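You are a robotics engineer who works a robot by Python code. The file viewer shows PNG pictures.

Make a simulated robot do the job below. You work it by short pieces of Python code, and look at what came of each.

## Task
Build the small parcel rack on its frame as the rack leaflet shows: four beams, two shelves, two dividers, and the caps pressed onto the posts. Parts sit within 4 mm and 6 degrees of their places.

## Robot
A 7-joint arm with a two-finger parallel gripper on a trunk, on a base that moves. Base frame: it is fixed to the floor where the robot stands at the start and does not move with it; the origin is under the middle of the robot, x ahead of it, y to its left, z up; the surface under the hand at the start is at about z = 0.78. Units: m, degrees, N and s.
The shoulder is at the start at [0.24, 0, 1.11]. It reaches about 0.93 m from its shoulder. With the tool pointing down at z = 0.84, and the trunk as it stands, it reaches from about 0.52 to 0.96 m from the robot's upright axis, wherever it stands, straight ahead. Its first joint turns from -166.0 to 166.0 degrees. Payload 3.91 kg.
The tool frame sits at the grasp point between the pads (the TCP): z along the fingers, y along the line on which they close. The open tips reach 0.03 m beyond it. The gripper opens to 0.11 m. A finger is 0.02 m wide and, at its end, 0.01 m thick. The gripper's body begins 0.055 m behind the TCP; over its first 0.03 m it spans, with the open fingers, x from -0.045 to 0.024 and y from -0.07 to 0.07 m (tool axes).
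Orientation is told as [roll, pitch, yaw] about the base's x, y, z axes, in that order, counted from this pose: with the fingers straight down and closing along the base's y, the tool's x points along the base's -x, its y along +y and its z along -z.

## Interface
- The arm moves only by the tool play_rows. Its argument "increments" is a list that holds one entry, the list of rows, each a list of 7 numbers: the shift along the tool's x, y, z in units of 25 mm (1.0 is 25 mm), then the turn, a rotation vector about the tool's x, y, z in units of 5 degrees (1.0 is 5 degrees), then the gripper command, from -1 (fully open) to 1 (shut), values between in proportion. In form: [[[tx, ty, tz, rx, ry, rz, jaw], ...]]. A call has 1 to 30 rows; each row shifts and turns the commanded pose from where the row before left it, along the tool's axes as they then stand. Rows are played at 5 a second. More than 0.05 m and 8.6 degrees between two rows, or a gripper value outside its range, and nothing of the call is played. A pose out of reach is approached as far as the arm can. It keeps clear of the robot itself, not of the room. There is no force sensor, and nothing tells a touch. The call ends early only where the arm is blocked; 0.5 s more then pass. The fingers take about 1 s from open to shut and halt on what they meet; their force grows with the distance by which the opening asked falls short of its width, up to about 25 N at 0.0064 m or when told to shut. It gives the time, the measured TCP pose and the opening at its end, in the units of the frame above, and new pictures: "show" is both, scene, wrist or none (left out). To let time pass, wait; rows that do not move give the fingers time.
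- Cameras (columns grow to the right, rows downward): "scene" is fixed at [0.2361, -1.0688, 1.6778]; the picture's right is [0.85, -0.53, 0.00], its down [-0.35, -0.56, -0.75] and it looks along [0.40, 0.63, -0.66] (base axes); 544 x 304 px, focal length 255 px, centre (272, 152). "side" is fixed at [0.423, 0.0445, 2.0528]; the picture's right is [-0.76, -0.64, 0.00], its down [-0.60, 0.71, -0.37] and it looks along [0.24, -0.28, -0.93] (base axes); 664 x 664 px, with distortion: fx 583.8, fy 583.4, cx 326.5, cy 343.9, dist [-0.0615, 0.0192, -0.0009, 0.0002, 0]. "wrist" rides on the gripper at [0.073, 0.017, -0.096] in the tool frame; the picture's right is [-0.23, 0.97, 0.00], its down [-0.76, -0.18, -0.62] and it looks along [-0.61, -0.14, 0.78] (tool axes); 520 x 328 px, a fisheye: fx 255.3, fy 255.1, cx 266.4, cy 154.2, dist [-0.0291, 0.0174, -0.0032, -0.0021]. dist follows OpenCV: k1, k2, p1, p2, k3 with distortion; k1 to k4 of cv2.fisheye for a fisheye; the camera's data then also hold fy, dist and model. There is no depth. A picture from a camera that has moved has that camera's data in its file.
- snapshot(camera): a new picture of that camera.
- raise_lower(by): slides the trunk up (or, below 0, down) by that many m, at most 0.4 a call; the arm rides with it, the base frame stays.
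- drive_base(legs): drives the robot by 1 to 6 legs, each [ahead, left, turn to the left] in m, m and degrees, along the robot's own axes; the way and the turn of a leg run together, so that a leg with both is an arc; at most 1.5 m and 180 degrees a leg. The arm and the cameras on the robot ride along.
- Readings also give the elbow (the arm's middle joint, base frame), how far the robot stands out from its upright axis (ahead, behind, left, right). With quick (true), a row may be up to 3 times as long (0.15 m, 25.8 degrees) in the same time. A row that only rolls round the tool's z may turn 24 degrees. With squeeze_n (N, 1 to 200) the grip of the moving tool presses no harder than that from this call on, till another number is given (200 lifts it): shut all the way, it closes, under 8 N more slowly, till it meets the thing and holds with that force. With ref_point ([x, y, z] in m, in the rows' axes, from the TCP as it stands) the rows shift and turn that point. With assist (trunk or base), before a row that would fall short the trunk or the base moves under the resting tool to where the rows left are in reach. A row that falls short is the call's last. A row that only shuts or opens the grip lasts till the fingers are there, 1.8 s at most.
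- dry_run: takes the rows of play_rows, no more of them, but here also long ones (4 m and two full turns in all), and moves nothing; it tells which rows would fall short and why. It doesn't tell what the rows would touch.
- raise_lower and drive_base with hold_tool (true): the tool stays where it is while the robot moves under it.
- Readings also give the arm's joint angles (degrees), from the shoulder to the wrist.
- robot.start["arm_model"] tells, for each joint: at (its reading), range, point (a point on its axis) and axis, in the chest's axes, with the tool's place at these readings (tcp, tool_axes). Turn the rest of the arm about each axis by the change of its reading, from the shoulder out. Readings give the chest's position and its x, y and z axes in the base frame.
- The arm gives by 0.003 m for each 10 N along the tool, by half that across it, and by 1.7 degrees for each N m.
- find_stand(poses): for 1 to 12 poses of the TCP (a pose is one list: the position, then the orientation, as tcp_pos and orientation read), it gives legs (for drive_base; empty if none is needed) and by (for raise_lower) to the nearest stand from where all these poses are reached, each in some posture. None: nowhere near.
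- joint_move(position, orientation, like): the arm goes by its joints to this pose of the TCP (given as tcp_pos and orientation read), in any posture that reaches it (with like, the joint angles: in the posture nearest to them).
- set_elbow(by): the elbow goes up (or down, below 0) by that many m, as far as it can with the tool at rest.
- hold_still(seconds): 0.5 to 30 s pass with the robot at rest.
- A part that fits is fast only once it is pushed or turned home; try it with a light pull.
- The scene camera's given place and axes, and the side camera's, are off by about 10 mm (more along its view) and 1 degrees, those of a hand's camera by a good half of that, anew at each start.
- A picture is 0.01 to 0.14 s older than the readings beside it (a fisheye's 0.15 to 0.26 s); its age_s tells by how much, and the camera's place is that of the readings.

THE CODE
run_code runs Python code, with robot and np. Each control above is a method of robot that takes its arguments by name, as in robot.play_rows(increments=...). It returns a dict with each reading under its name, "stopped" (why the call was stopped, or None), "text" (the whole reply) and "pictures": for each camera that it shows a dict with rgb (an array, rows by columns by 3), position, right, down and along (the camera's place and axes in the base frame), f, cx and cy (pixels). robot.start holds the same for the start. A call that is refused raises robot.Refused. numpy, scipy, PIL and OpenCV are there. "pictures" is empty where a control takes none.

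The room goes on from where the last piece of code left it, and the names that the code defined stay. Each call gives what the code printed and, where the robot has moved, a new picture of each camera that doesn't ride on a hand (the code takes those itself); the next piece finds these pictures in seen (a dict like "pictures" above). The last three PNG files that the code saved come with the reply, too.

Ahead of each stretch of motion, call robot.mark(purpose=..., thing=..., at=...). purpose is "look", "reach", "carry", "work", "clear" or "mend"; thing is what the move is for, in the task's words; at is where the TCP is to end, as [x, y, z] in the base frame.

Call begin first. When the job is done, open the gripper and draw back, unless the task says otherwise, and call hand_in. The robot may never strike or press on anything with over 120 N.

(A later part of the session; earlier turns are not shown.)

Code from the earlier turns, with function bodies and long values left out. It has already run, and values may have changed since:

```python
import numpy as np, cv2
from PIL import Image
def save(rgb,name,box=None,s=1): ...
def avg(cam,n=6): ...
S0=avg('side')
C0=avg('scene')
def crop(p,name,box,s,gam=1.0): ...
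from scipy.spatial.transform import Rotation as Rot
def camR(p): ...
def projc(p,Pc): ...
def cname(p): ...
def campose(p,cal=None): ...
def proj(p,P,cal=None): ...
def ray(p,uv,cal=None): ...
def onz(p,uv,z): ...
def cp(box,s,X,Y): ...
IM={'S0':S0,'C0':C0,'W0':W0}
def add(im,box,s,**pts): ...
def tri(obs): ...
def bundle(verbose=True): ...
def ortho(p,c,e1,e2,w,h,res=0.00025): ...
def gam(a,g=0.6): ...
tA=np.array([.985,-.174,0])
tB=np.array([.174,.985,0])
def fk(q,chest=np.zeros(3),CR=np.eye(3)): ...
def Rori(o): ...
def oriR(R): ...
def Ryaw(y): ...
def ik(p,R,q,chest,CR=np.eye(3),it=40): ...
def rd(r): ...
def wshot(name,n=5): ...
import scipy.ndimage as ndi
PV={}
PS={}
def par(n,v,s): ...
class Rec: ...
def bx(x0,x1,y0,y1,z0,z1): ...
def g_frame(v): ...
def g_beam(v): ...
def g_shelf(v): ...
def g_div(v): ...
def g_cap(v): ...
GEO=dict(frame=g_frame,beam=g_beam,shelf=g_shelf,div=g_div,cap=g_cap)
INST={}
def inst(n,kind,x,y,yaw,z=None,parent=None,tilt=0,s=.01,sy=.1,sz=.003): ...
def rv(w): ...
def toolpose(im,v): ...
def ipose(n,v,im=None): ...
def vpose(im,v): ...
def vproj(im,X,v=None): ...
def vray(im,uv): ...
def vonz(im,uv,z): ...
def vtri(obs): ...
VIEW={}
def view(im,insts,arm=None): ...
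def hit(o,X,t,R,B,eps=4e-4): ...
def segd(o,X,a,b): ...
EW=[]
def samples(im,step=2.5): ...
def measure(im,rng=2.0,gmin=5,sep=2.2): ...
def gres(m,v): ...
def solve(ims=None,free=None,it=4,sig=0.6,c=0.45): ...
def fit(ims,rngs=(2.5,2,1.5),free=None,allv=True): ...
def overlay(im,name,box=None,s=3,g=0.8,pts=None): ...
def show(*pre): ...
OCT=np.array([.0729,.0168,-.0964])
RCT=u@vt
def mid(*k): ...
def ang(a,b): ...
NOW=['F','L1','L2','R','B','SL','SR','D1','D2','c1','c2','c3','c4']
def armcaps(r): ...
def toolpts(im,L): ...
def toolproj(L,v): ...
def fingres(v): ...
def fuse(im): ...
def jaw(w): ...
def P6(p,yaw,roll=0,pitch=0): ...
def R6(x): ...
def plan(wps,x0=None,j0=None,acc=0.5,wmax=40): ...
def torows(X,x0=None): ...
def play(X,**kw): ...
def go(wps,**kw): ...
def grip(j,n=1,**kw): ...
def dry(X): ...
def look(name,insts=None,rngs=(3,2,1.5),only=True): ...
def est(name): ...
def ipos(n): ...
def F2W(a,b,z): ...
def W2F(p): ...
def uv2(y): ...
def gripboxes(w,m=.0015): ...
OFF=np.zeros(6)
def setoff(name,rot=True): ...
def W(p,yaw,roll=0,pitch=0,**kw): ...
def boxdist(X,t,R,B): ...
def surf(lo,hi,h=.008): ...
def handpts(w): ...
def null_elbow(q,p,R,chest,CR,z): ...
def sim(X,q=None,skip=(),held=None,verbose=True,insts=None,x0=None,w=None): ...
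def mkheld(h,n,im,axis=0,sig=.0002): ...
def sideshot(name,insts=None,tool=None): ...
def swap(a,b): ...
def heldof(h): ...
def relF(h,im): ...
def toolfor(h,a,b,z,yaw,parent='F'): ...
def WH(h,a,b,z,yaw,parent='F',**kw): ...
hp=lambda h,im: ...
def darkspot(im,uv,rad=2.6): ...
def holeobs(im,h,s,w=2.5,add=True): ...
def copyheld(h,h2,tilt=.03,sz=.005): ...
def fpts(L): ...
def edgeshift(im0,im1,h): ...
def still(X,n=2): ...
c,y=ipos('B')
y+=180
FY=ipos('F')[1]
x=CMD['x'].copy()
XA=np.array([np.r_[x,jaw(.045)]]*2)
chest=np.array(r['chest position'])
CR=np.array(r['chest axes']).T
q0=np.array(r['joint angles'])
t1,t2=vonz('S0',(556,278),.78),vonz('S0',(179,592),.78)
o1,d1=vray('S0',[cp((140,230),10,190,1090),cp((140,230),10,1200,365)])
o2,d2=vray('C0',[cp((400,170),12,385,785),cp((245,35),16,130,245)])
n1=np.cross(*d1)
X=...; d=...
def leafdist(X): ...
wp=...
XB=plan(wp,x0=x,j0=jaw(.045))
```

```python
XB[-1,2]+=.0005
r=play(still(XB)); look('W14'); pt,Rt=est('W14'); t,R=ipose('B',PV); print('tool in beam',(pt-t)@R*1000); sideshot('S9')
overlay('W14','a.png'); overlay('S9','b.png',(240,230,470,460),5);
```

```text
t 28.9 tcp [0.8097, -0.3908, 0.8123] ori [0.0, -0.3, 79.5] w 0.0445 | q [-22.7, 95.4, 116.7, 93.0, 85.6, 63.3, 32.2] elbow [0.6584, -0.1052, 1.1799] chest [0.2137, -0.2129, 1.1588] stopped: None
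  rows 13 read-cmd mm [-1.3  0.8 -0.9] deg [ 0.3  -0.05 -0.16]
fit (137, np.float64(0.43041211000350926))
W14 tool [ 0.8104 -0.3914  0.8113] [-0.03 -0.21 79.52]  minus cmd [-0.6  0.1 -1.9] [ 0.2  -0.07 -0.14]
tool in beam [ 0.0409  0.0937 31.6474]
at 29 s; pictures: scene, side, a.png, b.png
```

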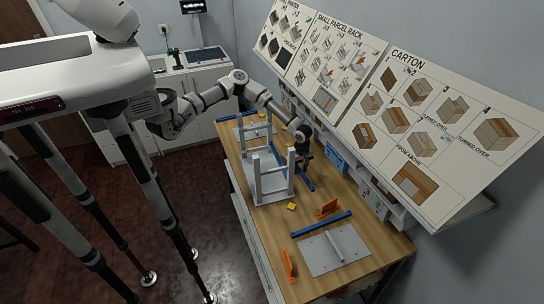

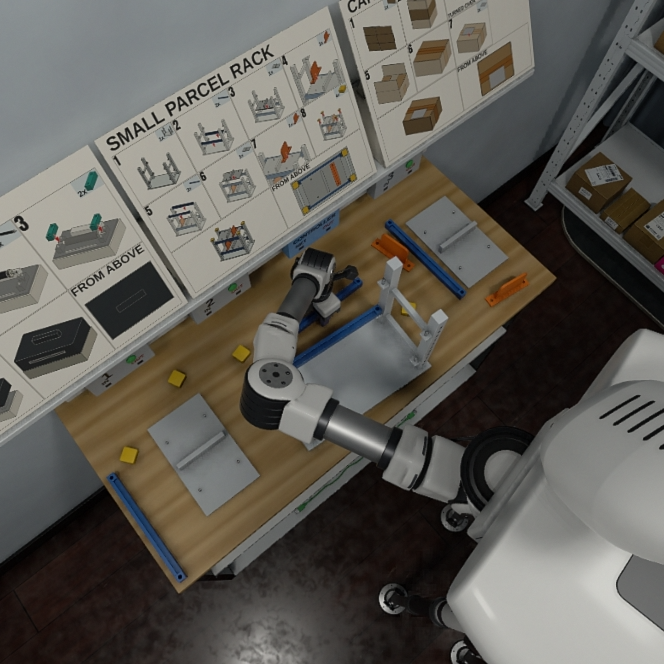

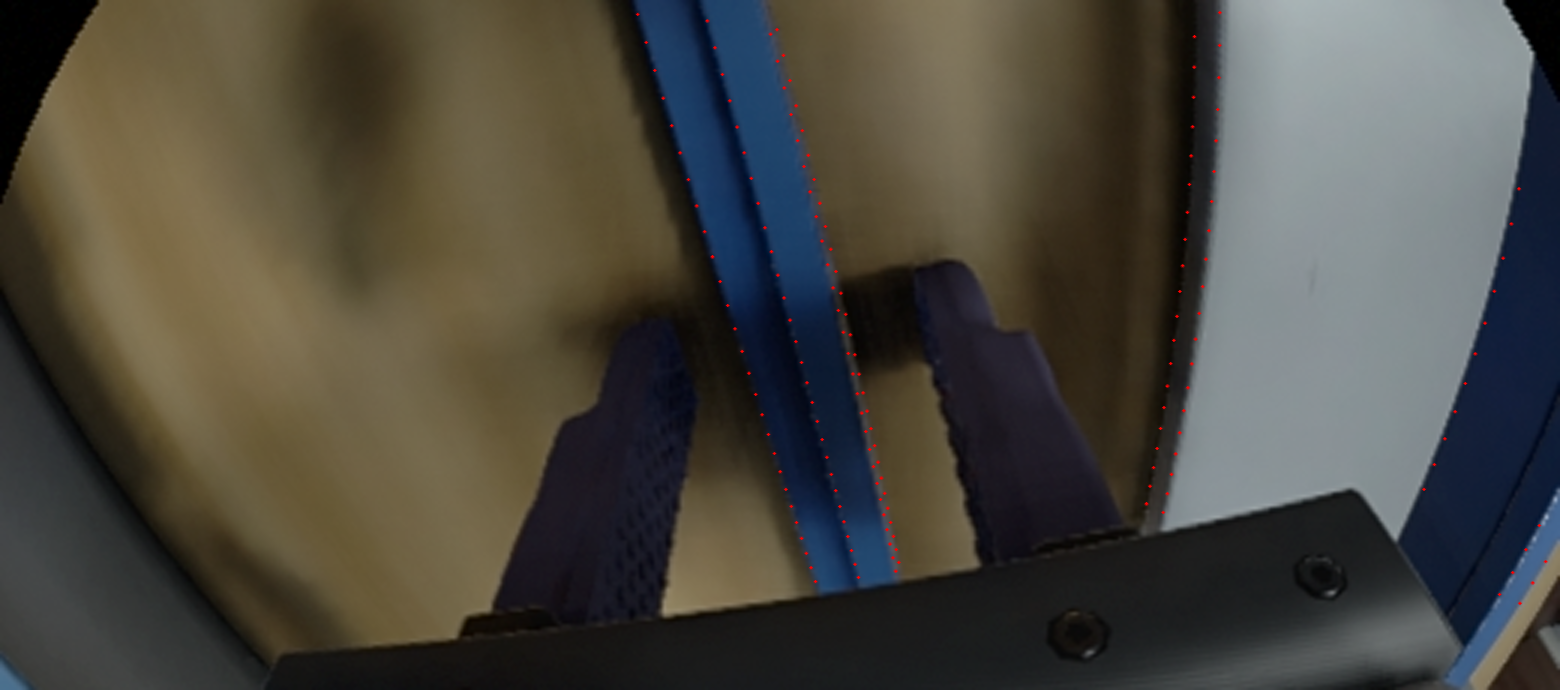

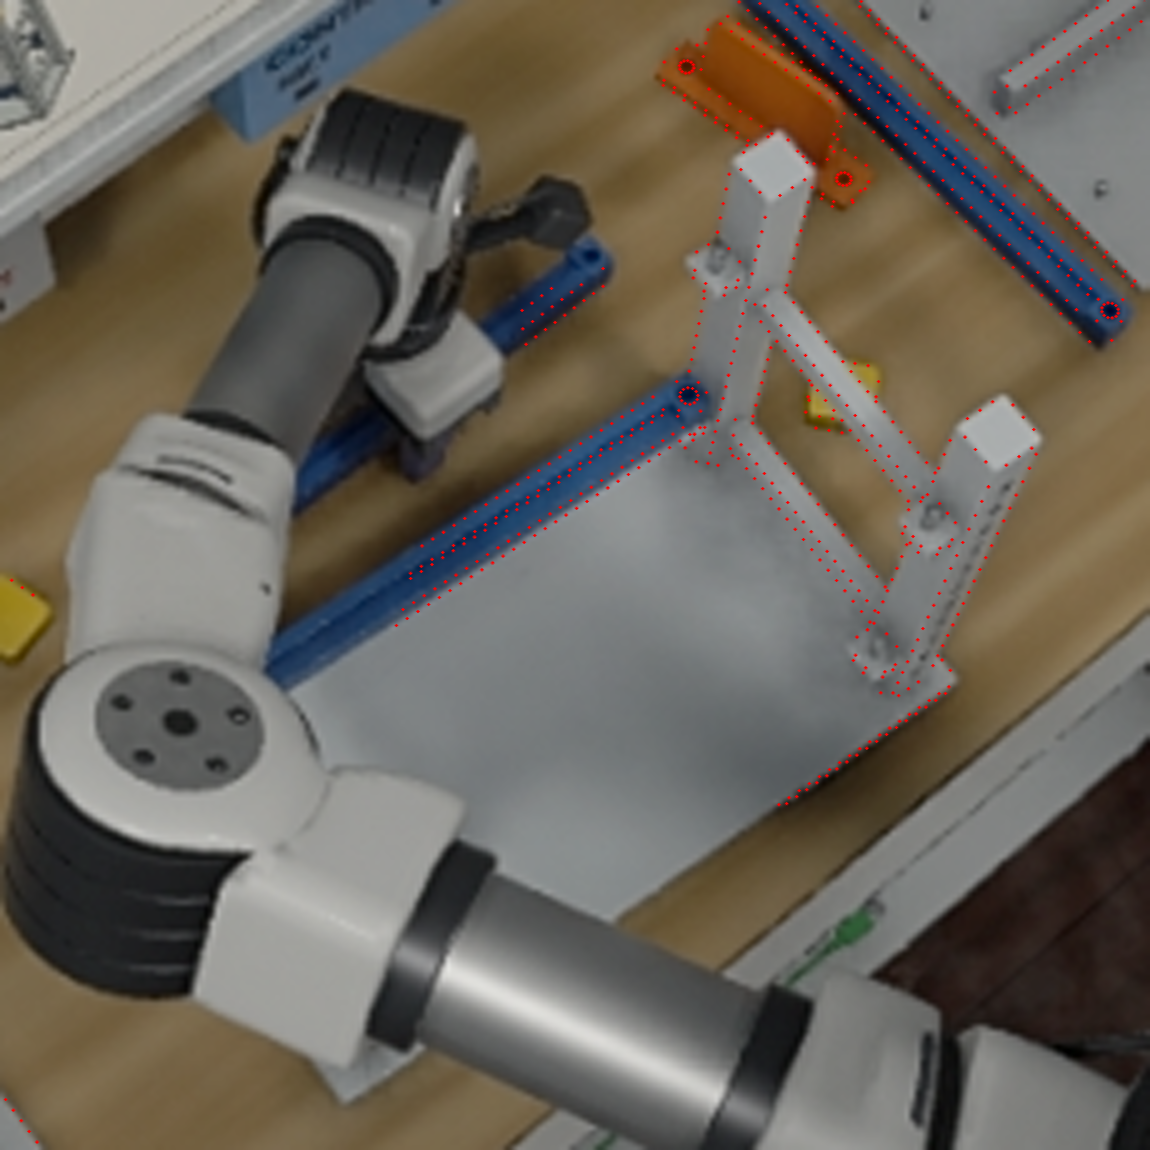

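```python
OFF0=np.array([-.0006,.0002,-.0004])
def fuse(im):
    p=IM[im]; Rc=camR(p)@RCT.T; Rr=Rori(p['ori']); p['R0']=camR(p)
    p['Rt']=rv(.5*Rot.from_matrix(Rr@Rc.T).as_rotvec())@Rc; a=.5*(np.array(p['position'])-p['Rt']@OCT+p['tcp']); b=p['cmd'][:3]+OFF0
    p['pt']=.55*a+.45*b if np.abs(a-b).max()<.0028 else a
def armcaps(r):
    _,_,pts,_=fk(r['joint angles'],np.array(r['chest position']),np.array(r['chest axes']).T); tp=np.array(r['tcp_pos']); Rt=Rori(r['orientation']); f=lambda x:tp+Rt@np.array(x); w=r['grip_width']/2+.007
    m=pts[3]+.45*(pts[5]-pts[3])
    return [(pts[1],pts[3],.075),(pts[3],m,.062),(m,pts[5],.04),(pts[5],f([0,0,-.15]),.055),(f([0,0,-.15]),f([0,0,-.08]),.04),(f([0,-.045,-.075]),f([0,.045,-.075]),.036),(f([0,0,-.125]),f([.075,.017,-.115]),.012),(f([.082,.019,-.108]),f([.086,.02,-.114]),.021),(f([0,w,-.05]),f([0,w,.022]),.016),(f([0,-w,-.05]),f([0,-w,.022]),.016)]
def grasp(n,h,w,s,**kw):
    r=grip(1,**kw); look(w,[k for k in NOW if k!=n]); mkheld(h,n,w); swap(n,h); view(w,NOW); sideshot(s,tool=w); fit([w,s],(2,1.5)); show(h+'.'); est(w); return r
grasp('B','H2','W15','S10')
overlay('S10','b.png',(280,230,400,350),8);
OFF[:]=[*OFF0,0,0,0]
wp=[W(c+[0,0,.06],y+1,v=.1,r=.015),W(F2W(.16,-.002,.135),FY+108,roll=-17,v=.12,r=.02),W(F2W(.11,0.002,.142),FY+116,roll=-14,v=.12,r=.02),W(F2W(.01,0.001,.142),FY+116,roll=0,v=.14,r=.02),WH('H2',-.02,0,.102,-90,v=.1,r=.01),WH('H2',-.042,0,.092,-90,v=.04)]
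XD=plan(wp); sim(XD,held=heldof('H2')); dry(XD)
```

```text
t 29.9 tcp [0.8097, -0.3907, 0.8125] ori [0.0, -0.3, 79.5] w 0.0175 | q [-22.8, 95.5, 116.7, 93.0, 85.6, 63.3, 32.1] elbow [0.6584, -0.1052, 1.1799] chest [0.2137, -0.2129, 1.1588] stopped: None
  rows 1 read-cmd mm [-1.3  0.9 -0.7] deg [ 0.3  -0.05 -0.16]
fit (49, np.float64(0.10201116707932843))
fit (16456, np.float64(0.12101547959391429))
H2.x=0.12(0.76) H2.y=0.01(0.18) H2.yaw=-180.02(0.15) H2.z=-31.83(0.97) H2.rx=-0.00(0.11) H2.ry=-0.18(0.11)
W15 tool [ 0.8101 -0.3911  0.8118] [-0.01 -0.22 79.51]  minus cmd [-0.9  0.5 -1.4] [ 0.21 -0.05 -0.15]
sim rows 18 ik err 0.0000 q end [-46.38 111.63 109.21 138.62  89.14  61.57  16.3    1.28] min [-46.4  96.3 107.3  93.7  83.1  60.   -5.1   1.2] max [-23.3 112.8 116.  138.6  96.   64.3  31.8   1.3]
  near: held-F 6@6, cam-F 13@8, held-LB 18@6, wrist-leaf 21@3, fing-LB 21@7, body-LB 26@0, fore-leaf 27@3, fore-F 27@0
dry: every row is in reach
at 30 s; pictures: scene, side, b.png
```

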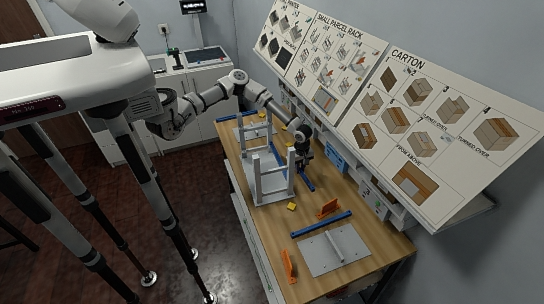

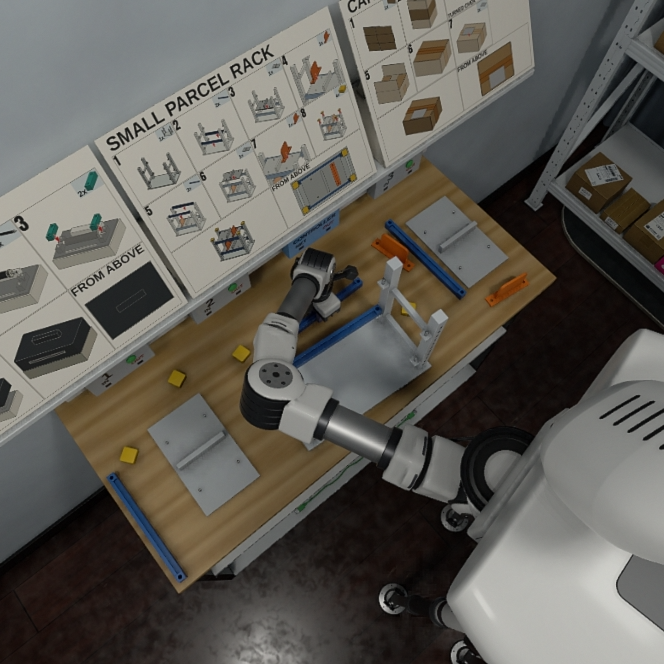

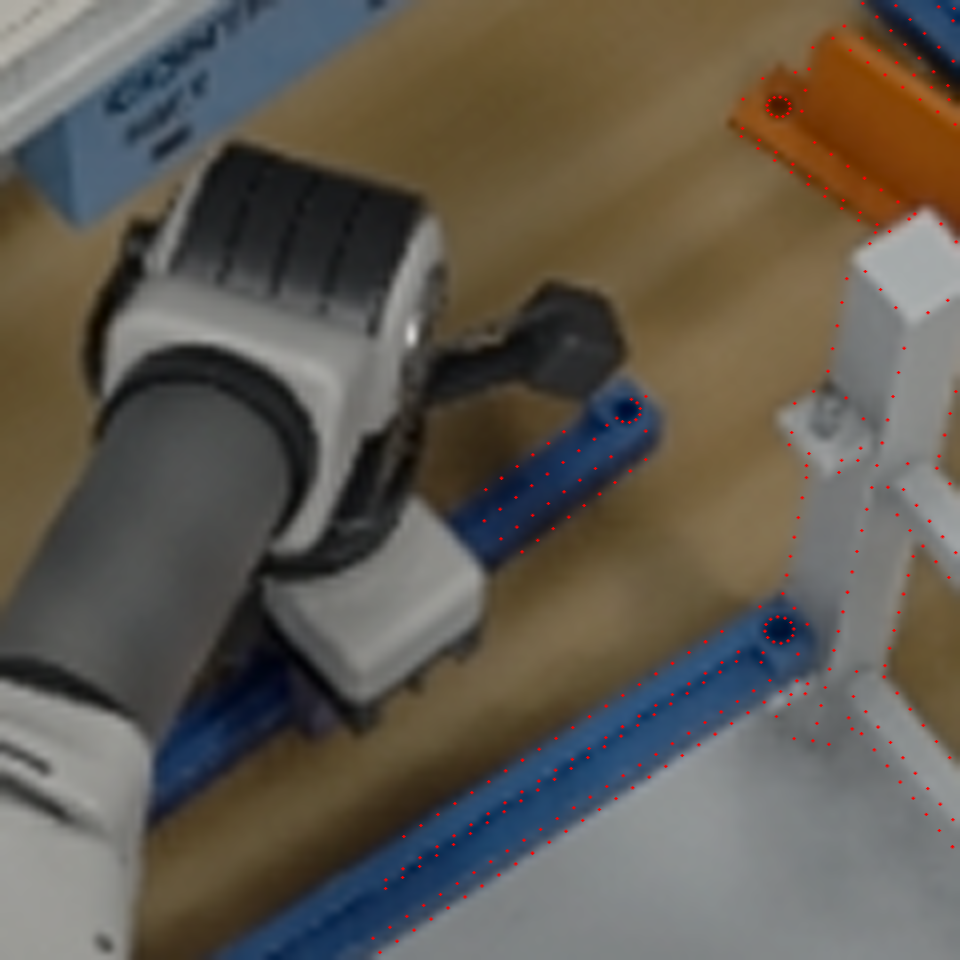

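```python
wp=[W(c+[0,0,.06],y+1,v=.1,r=.015),W(F2W(.16,-.008,.135),FY+111,roll=-17,v=.12,r=.02),W(F2W(.11,-0.003,.142),FY+117,roll=-13,v=.12,r=.02),W(F2W(.06,0.006,.142),FY+117,roll=-4,v=.14,r=.02),W(F2W(.005,0.006,.14),FY+115,roll=0,v=.14,r=.02),WH('H2',-.02,0,.102,-90,v=.1,r=.01),WH('H2',-.042,0,.092,-90,v=.04)]
XD=plan(wp); sim(XD[:-3],held=heldof('H2')); sim(XD,held=heldof('H2'))
```

```text
sim rows 15 ik err 0.0000 q end [-45.57 111.92 107.76 135.12  85.98  62.51  18.82   1.28] min [-45.6  96.3 107.5  93.7  83.2  60.7  -4.6   1.2] max [-23.3 112.5 116.  135.1  95.4  64.3  31.8   1.3]
  near: held-F 9@11, cam-F 16@8, held-LB 18@6, wrist-leaf 21@3, fing-LB 22@7, body-LB 26@0, fore-leaf 27@3, fore-F 27@0
sim rows 18 ik err 0.0000 q end [-46.33 111.74 109.27 138.62  89.09  61.45  16.3    1.28] min [-46.3  96.3 107.5  93.7  83.2  60.7  -4.6   1.2] max [-23.3 112.5 116.  138.6  95.4  64.3  31.8   1.3]
  near: held-F 8@17, cam-F 16@8, held-LB 18@6, wrist-leaf 21@3, fing-LB 22@7, body-LB 26@0, fore-leaf 27@3, fore-F 27@0
at 30 s; pictures: none, as the robot has not moved
```

```python
robot.mark(purpose='carry',thing='lower front beam',at=[float(u) for u in F2W(-.07,0,PV['f_zl']+.032)])
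r=play(still(XD)); look('W16'); sideshot('S11',tool='W16'); est('W16')
fit(['W16','S11'],(2,1.5)); est('W16'); relF('H2','W16'); show('H2','F.','W16','LB')
holeobs('S11','H2',1,add=False)
overlay('W16','a.png'); overlay('S11','b.png',(340,280,460,400),8,pts=hp('H2','S11'));
```

```text
t 34.0 tcp [0.616, -0.3073, 0.9055] ori [-0.1, -0.1, 74.8] w 0.0175 | q [-47.7, 108.0, 107.6, 138.6, 90.8, 65.1, 16.5] elbow [0.573, 0.0202, 1.2603] chest [0.2142, -0.2133, 1.1615] stopped: None
  rows 20 read-cmd mm [-0.3  0.8  1.3] deg [-0.1  -0.07 -0.17]
fit (376, np.float64(0.19860634989930945))
W16 tool [ 0.6169 -0.3071  0.9053] [-0.12 -0.13 74.84]  minus cmd [0.5 1.  1.1] [-0.07 -0.1  -0.13]
fit (17645, np.float64(0.11807684001581883))
W16 tool [ 0.6167 -0.3072  0.9052] [-0.13 -0.11 74.85]  minus cmd [0.4 0.9 1. ] [-0.1  -0.1  -0.12]
H2 in frame: centre [-41.11   0.82  93.26] yaw,pitch,roll [-90.01  -0.06   0.17]
H2.x=-0.15(0.74) H2.y=-0.02(0.15) H2.yaw=-179.94(0.11) H2.z=-32.34(0.95) H2.rx=0.04(0.11) H2.ry=-0.17(0.11)
F.x=656.30(0.32) F.y=-318.79(0.34) F.yaw=-15.08(0.08)
W16.t0=0.52(0.32) W16.r0=0.02(0.06) W16.t1=0.43(0.48) W16.r1=-0.02(0.06) W16.t2=0.33(0.26) W16.r2=0.06(0.05)
LB.x=71.02(0.15) LB.y=0.11(0.49) LB.yaw=90.06(0.07) LB.z=66.43(0.20) LB.rx=-0.19(0.15) LB.ry=-0.06(0.10)
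S11 H2 1 hole seen - predicted px [-3.14  2.14]
at 34 s; pictures: scene, side, a.png, b.png
```

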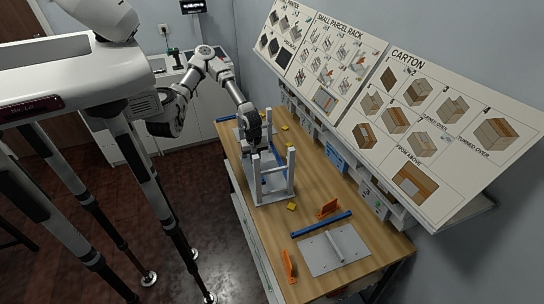

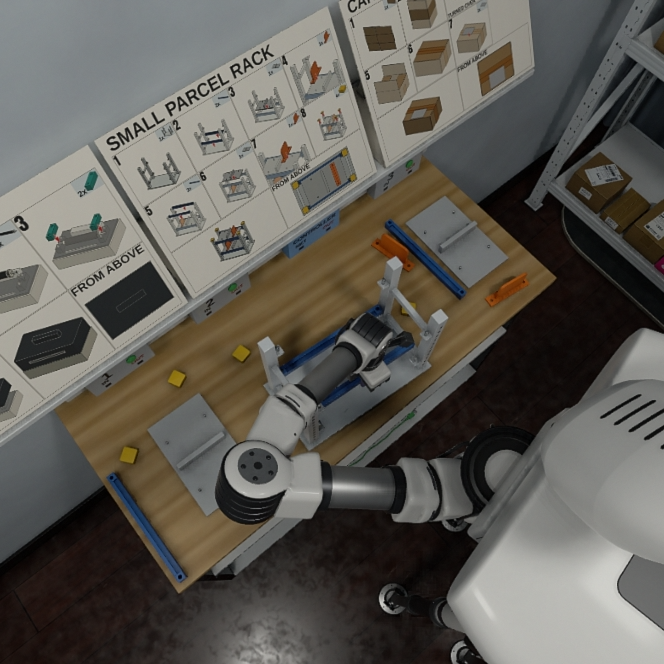

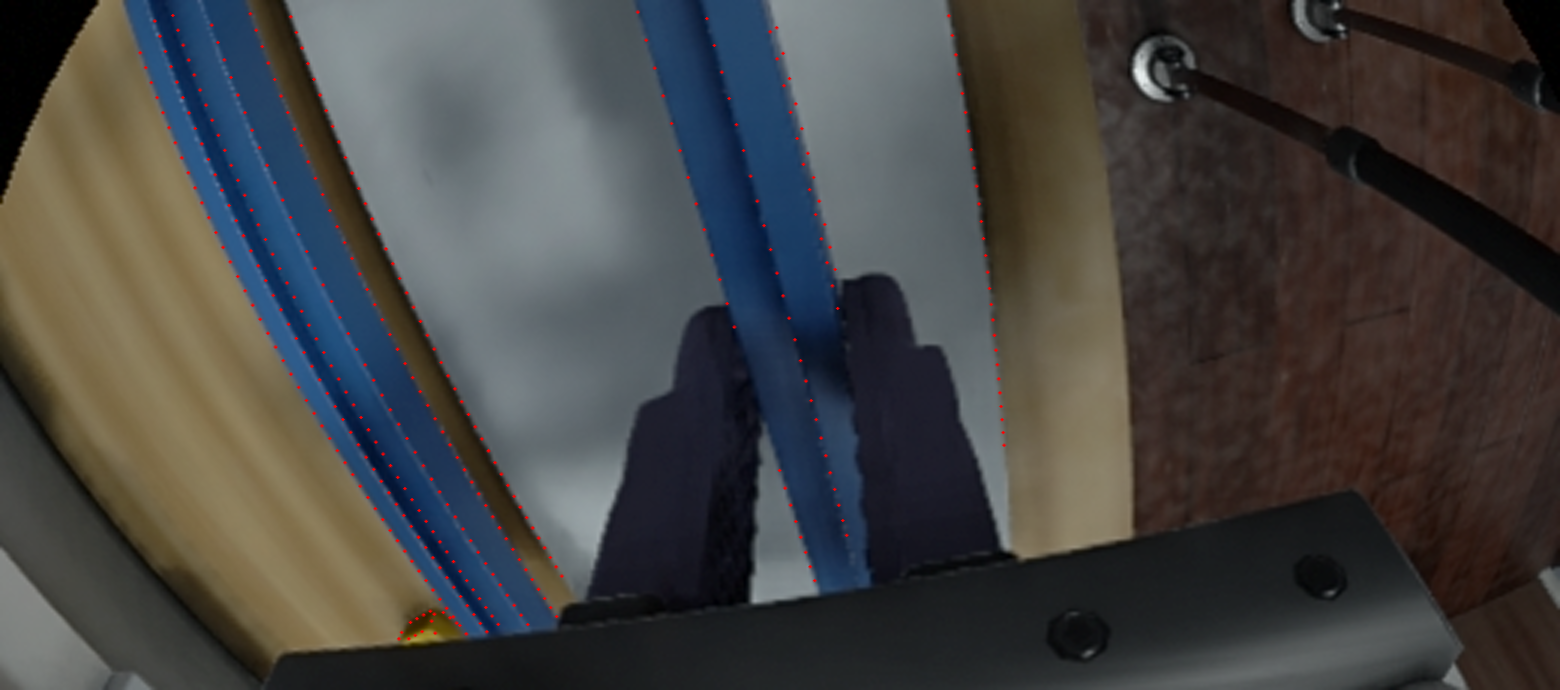

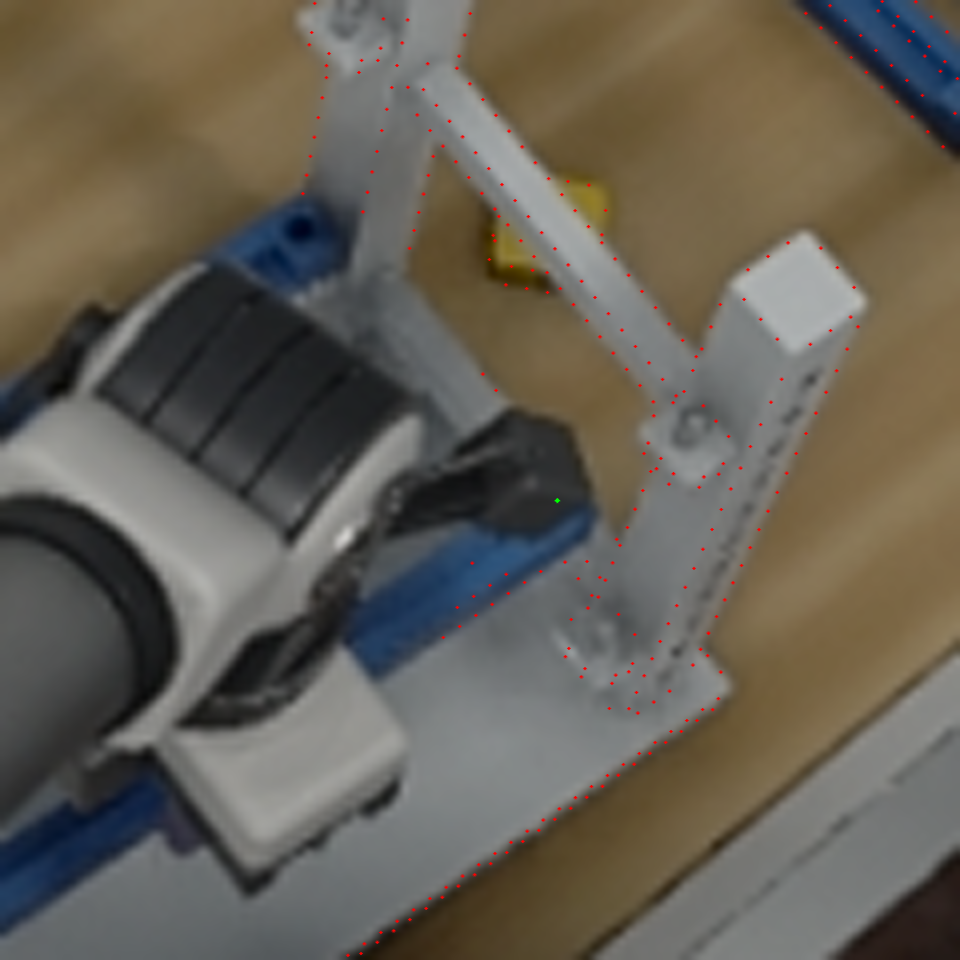

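```python
def wire(im,h,name,box,s,g=.7):
    t,R=ipose(h,PV,im); a=crop(IM[im],name,box,s,g).copy(); f=lambda q:(int(round(((q[0]-box[0]+.5)*s-.5)*16)),int(round(((q[1]-box[1]+.5)*s-.5)*16)))
    B,C=GEO[INST[h]['kind']](PV)
    for lo,hi in np.array(B):
        for ax,i,j in EW:
            w=np.zeros((12,3));w[:,(ax+1)%3]=i;w[:,(ax+2)%3]=j;w[:,ax]=np.linspace(0,1,12)
            cv2.polylines(a,[np.array([f(q) for q in vproj(im,t+(lo+w*(hi-lo))@R.T)],np.int32)],False,(255,60,60),1,cv2.LINE_AA,4)
    Image.fromarray(a).save(name); return a
def sceneshot(name,tool):
    p=avg('scene',3); IM[name]=p; p['toolview']=tool; return p
sceneshot('C1','W16')
a=wire('S11','H2','a.png',(392,328,424,360),24); b=crop(IM['S11'],'a.png',(392,328,424,360),24,.7)
c_=wire('C1','H2','a.png',(250,160,282,192),24); d=crop(IM['C1'],'a.png',(250,160,282,192),24,.7)
Image.fromarray(np.vstack([np.hstack([a,b]),np.hstack([c_,d])])).save('a.png')
```

```text
at 34 s; pictures: a.png
```

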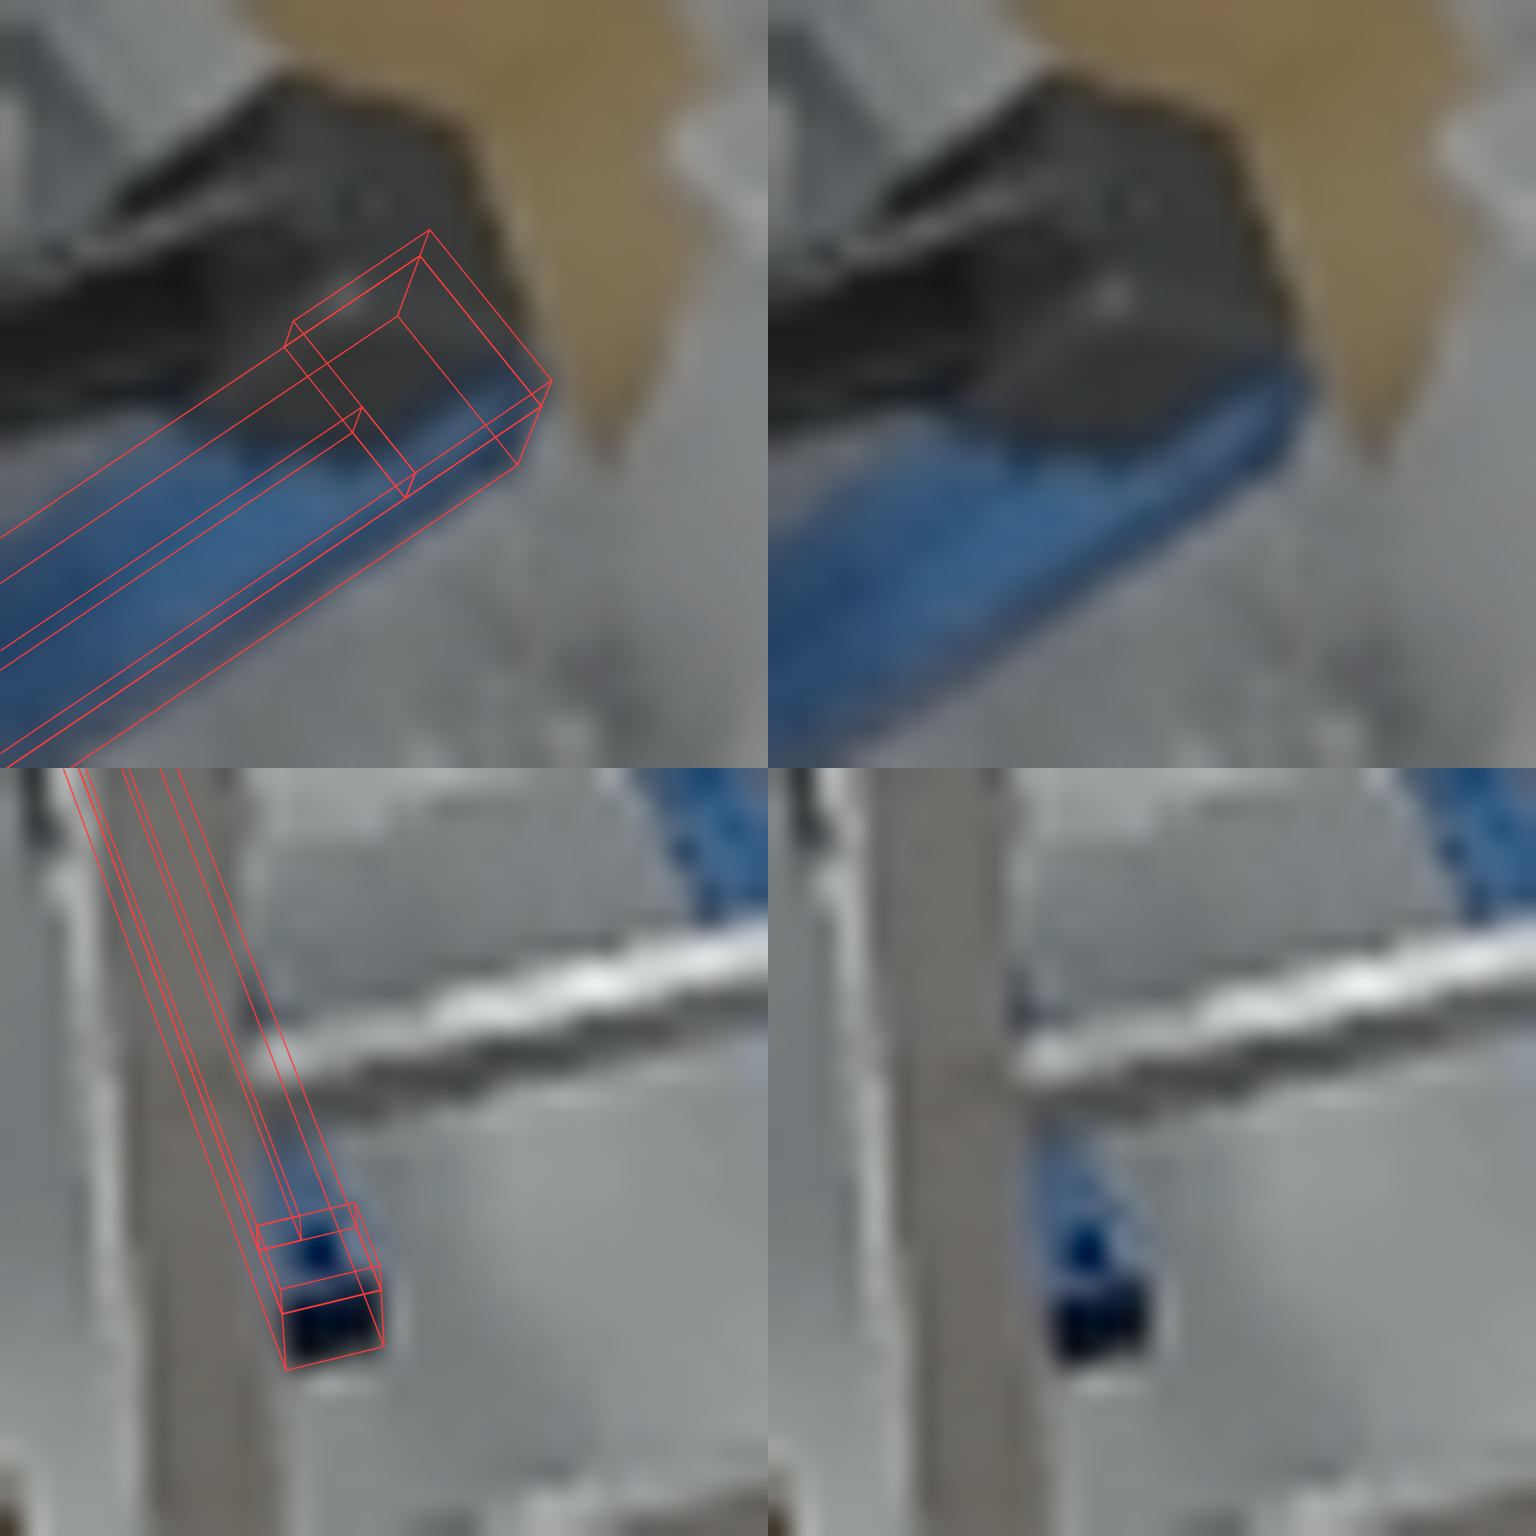

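```python
OFF[:]=[.0003,.0005,.0006,-.05,-.05,-0.08]
X=plan([WH('H2',-.047,0,.091,-90,v=.03,r=.003),WH('H2',-.066,0,.088,-90,v=.035,r=.003),WH('H2',-.0697,0,.085,-90,v=.02)])
r=play(still(X)); look('W17'); sideshot('S12',tool='W17'); est('W17')
fit(['W17','S12'],(2,1.5)); est('W17'); relF('H2','W17')
a=wire('S12','H2','a.png',(398,335,430,367),24); b=crop(IM['S12'],'a.png',(398,335,430,367),24,.7); Image.fromarray(np.hstack([a,b])).save('a.png'); overlay('W17','b.png');
```

```text
t 35.8 tcp [0.5905, -0.3016, 0.8963] ori [-0.1, -0.1, 74.8] w 0.0175 | q [-48.6, 107.7, 109.4, 142.9, 94.5, 64.4, 12.4] elbow [0.5718, 0.0229, 1.2611] chest [0.2142, -0.2133, 1.1615] stopped: None
  rows 8 read-cmd mm [ 1.8 -0.5 -0. ] deg [-0.07 -0.18 -0.14]
fit (343, np.float64(0.11974617086687042))
W17 tool [ 0.5897 -0.3017  0.8962] [-0.16 -0.01 74.85]  minus cmd [ 1.  -0.6 -0.1] [-0.17 -0.21 -0.1 ]
fit (18849, np.float64(0.11455364314248104))
W17 tool [ 0.5896 -0.3016  0.8963] [-0.14 -0.01 74.85]  minus cmd [ 0.9 -0.5 -0. ] [-0.16 -0.19 -0.09]
H2 in frame: centre [-68.6   -0.92  84.12] yaw,pitch,roll [-89.99  -0.15   0.2 ]
at 36 s; pictures: scene, side, a.png, b.png
```

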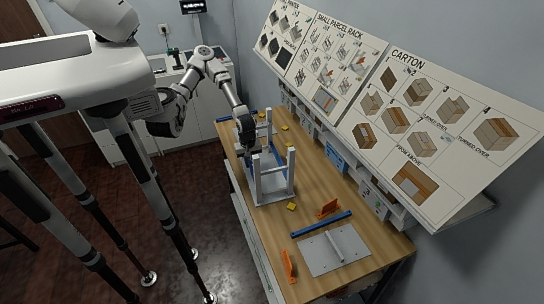

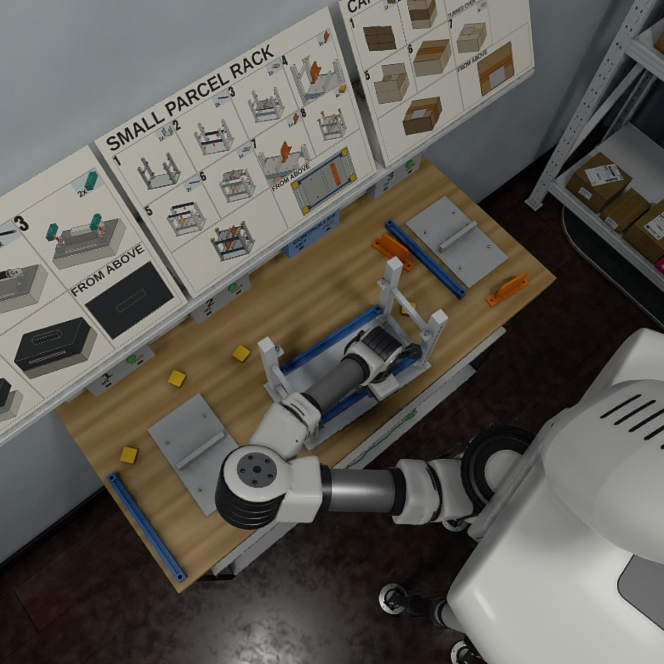

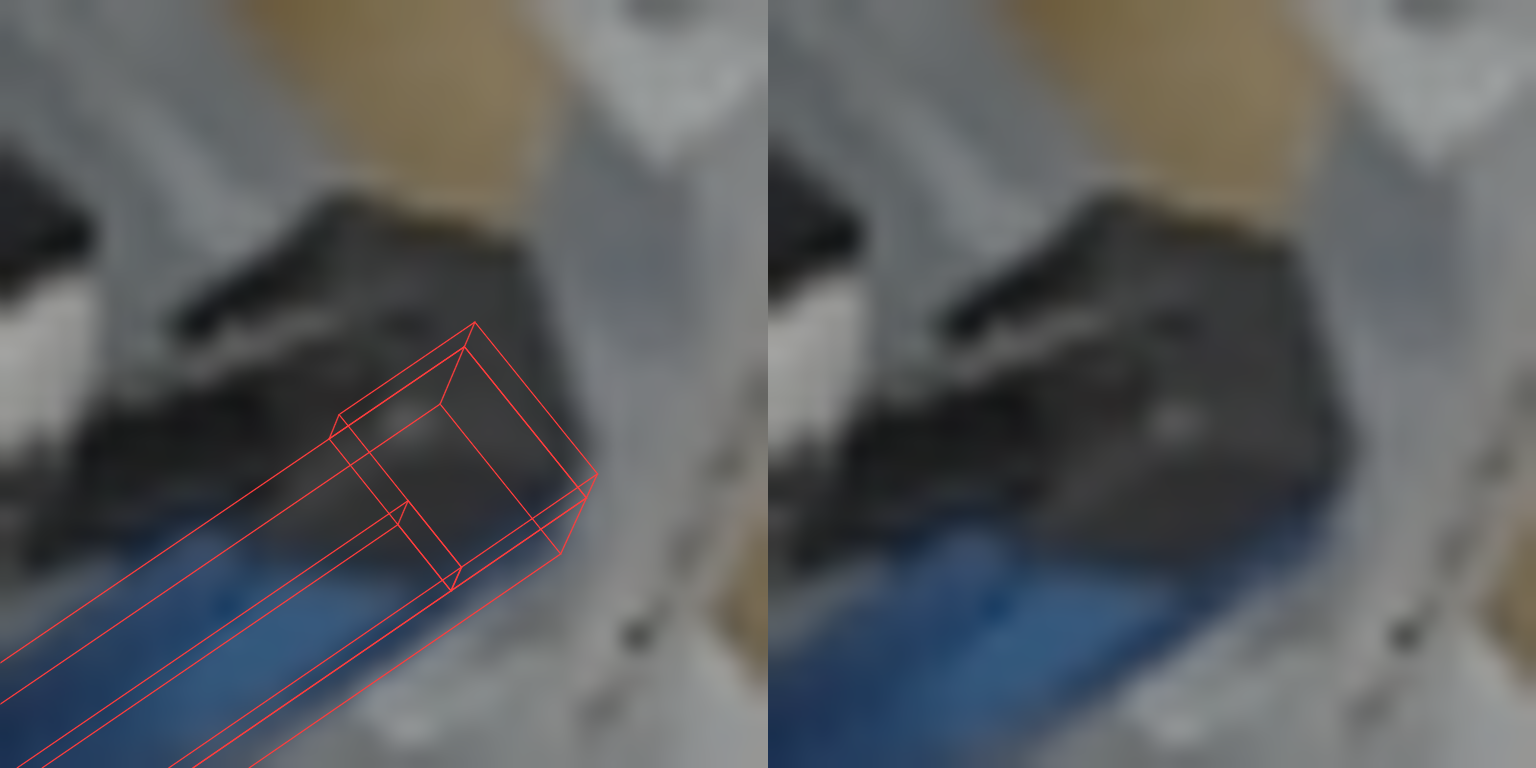

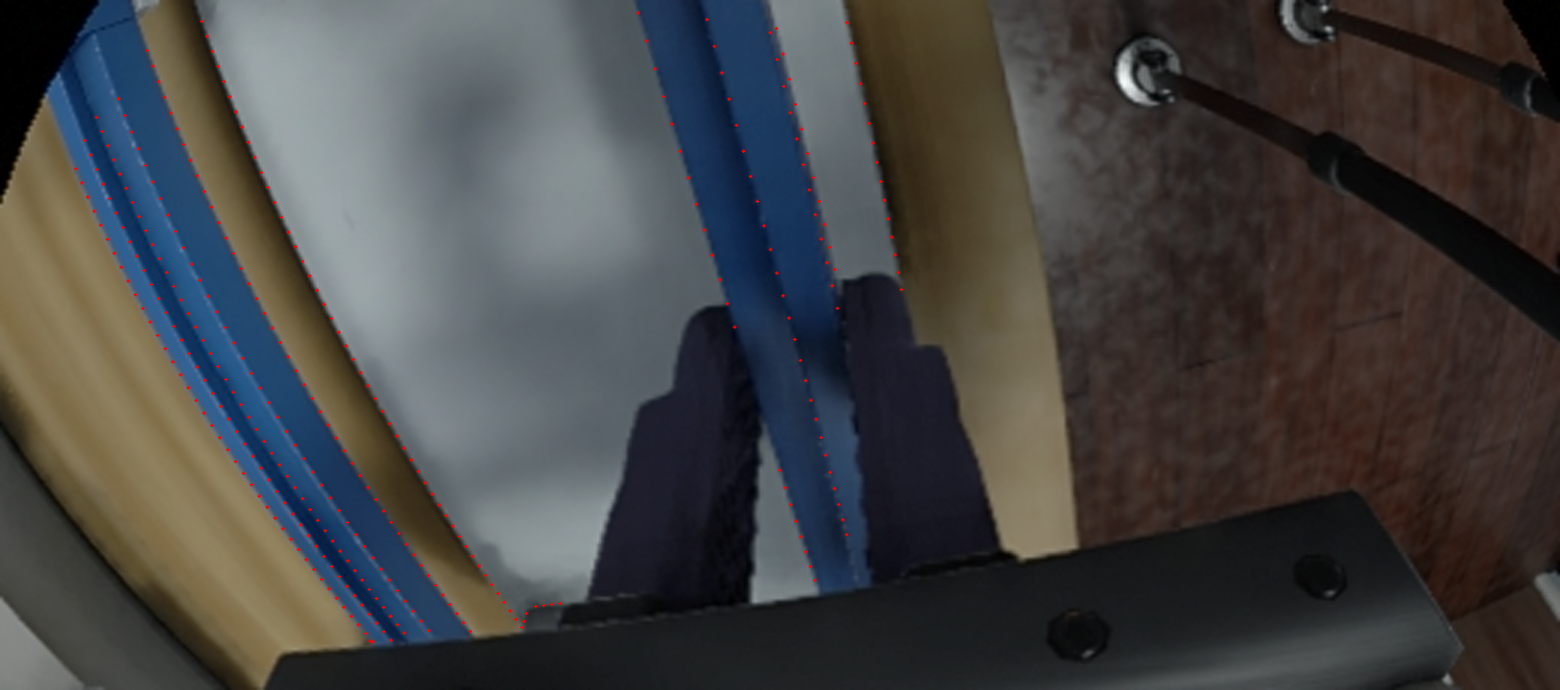

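```python
OFF[:]=[.0009,-.0002,.0,-.1,-.05,-0.08]
X=plan([WH('H2',-.0697,0,.082,-90,v=.012,r=.001),WH('H2',-.0697,0,.0625,-90,v=.02)])
r=play(still(X)); look('W18'); est('W18'); relF('H2','W18')
def slip(im0,im1,h):
    rows=[]
    for yy,zz in((-PV['b_w'],PV['b_h']),(PV['b_w'],PV['b_hl'])):
        t,R=ipose(h,PV,im0); sg=np.sign((R[:,0]@toolpose(im0,PV)[1][:,0])); o=[]
        for x in np.arange(-.03,.061,.015):
            X=t+np.c_[sg*x+np.linspace(-.006,.006,15),np.full(15,yy),np.full(15,zz)]@R.T; uv=vproj(im0,X); tg=uv[-1]-uv[0]; tg/=np.linalg.norm(tg); n=np.array([tg[1],-tg[0]]); n*=np.sign(n[0]); off=np.arange(-7,7.01,.1); Q=(uv[:,None]+off[None,:,None]*n).astype(np.float32); pos=[]
            for im in(im0,im1):
                pr=cv2.remap(IM[im]['rgb'].astype(np.float32),Q[...,0],Q[...,1],cv2.INTER_CUBIC).mean(0); g=np.linalg.norm(ndi.gaussian_filter1d(pr,6,axis=0,order=1),axis=1); g[:15]=0;g[-15:]=0; pos.append(off[g.argmax()])
            o.append(round(pos[1]-pos[0],1))
        print('edge shift px, far to near',np.array(o))
slip('W17','W18','H2'); overlay('W18','b.png'); sideshot('S13',tool='W18'); wire('S13','H2','a.png',(390,330,438,378),18);
```

```text
t 37.5 tcp [0.5868, -0.2999, 0.8814] ori [-0.4, -0.2, 75.0] w 0.0175 | q [-47.8, 106.2, 112.4, 142.6, 98.1, 63.8, 11.1] elbow [0.573, 0.0217, 1.2492] chest [0.2117, -0.213, 1.1613] stopped: None
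  rows 8 read-cmd mm [-1.1  0.4  6.7] deg [-0.06 -0.56  0.08]
fit (295, np.float64(0.10439559140335909))
W18 tool [ 0.5878 -0.3006  0.8802] [-0.33 -0.15 74.97]  minus cmd [-0.2 -0.3  5.6] [-0.09 -0.48  0.05]
H2 in frame: centre [-70.48  -0.37  68.05] yaw,pitch,roll [-89.87  -0.01   0.39]
edge shift px, far to near [ 0.   0.1 -0.1  0.3  0.1  0.2  0.3]
edge shift px, far to near [ 0.  -0.1 -0.1  0.   0.   0.2  0.2]
at 38 s; pictures: scene, side, b.png, a.png
```

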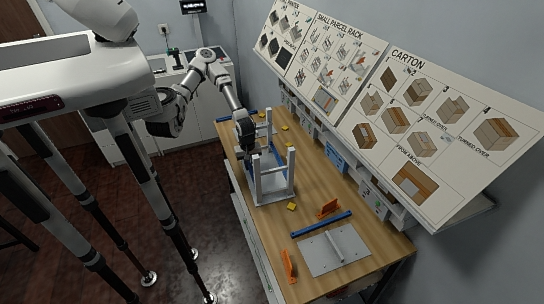

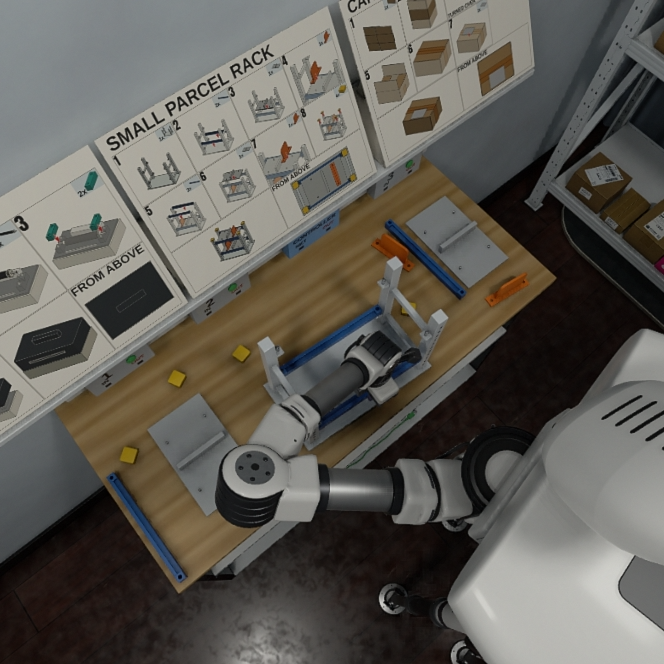

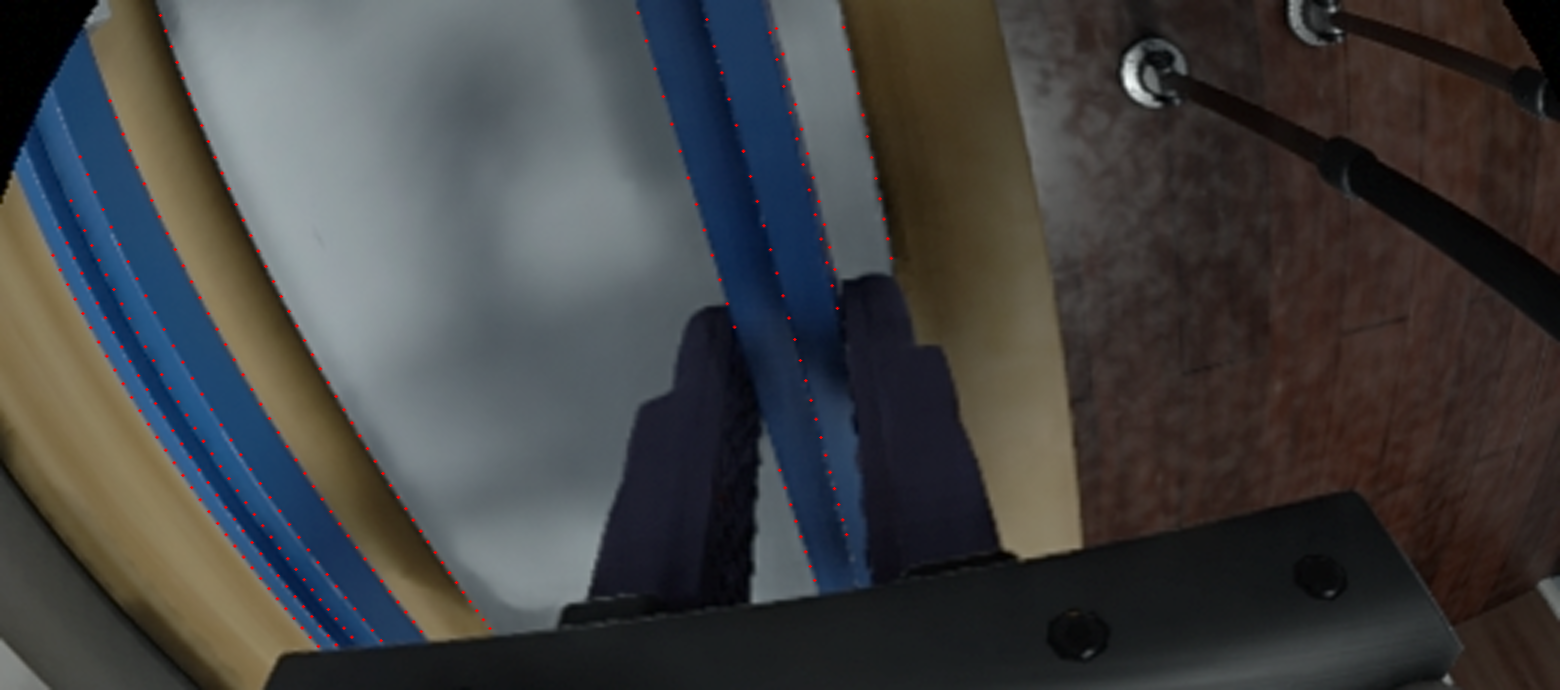

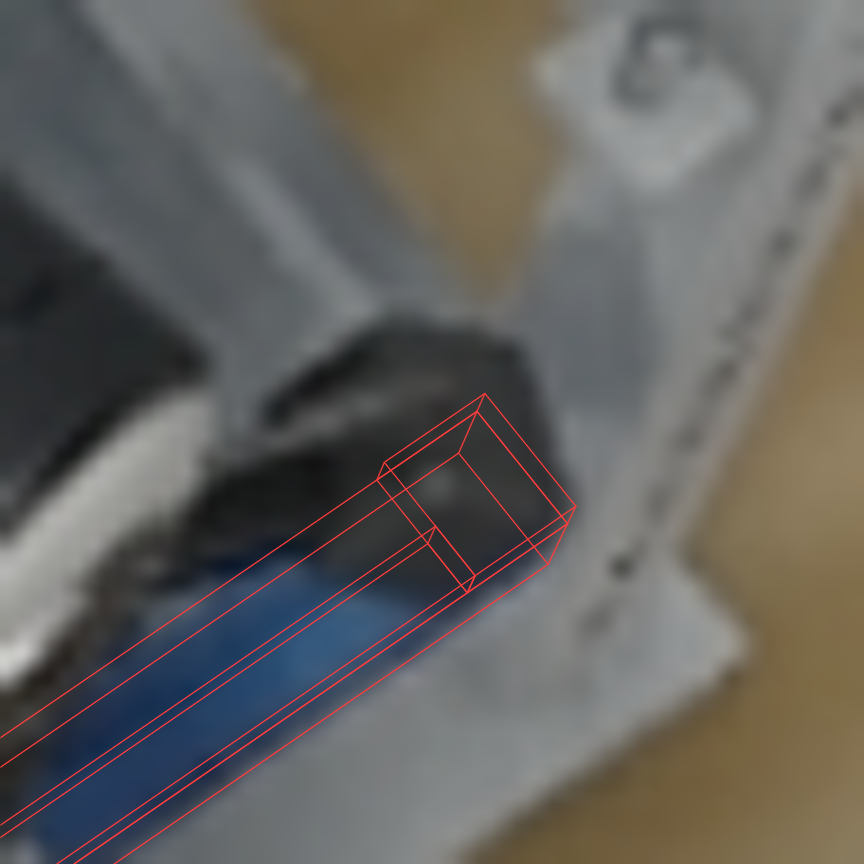

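```python
for i in range(3): PS['W18.t%d'%i]=.002
IM['W14']['same']='W15'; IM['W14']['pt']=IM['W15']['pt']; IM['W14']['Rt']=IM['W15']['Rt']
VIEW['W13']['insts']=[n for n in VIEW['W13']['insts']]
fit(['W13','W14','W15','W16','W17','W18'],(2,1.5,1.2)); est('W15'); est('W18'); relF('H2','W18'); show('H2','LB','H1.','f_z','b_','zt')
overlay('W15','a.png');
```

```text
fit (19105, np.float64(0.11306947556172955))
W15 tool [ 0.8102 -0.3913  0.8119] [-0.03 -0.19 79.51]  minus cmd [-0.8  0.3 -1.2] [ 0.18 -0.06 -0.15]
W18 tool [ 0.5878 -0.3006  0.8801] [-0.33 -0.15 74.96]  minus cmd [-0.1 -0.3  5.4] [-0.09 -0.48  0.04]
H2 in frame: centre [-70.44  -0.27  67.91] yaw,pitch,roll [-89.87   0.01   0.36]
H2.x=-0.11(0.72) H2.y=-0.05(0.14) H2.yaw=-179.92(0.10) H2.z=-32.67(0.93) H2.rx=0.03(0.11) H2.ry=-0.14(0.11)
LB.x=71.06(0.13) LB.y=0.14(0.37) LB.yaw=90.02(0.07) LB.z=66.69(0.18) LB.rx=-0.20(0.14) LB.ry=-0.01(0.08)
H1.x=0.51(0.44) H1.y=-0.00(0.14) H1.yaw=-0.08(0.10) H1.z=-31.15(0.93) H1.rx=0.00(0.10) H1.ry=0.11(0.11)
f_zl=66.23(0.21) f_zu=211.24(0.36)
b_L=135.87(0.19) b_w=8.86(0.02) b_h=20.86(0.07) b_l=120.36(0.20) b_hl=14.72(0.07) b_yl=-1.15(0.03) b_r=4.05(0.05) b_p=128.32(0.16) b_py=-0.04(0.07)
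zt=779.53(0.92)
at 38 s; pictures: a.png
```

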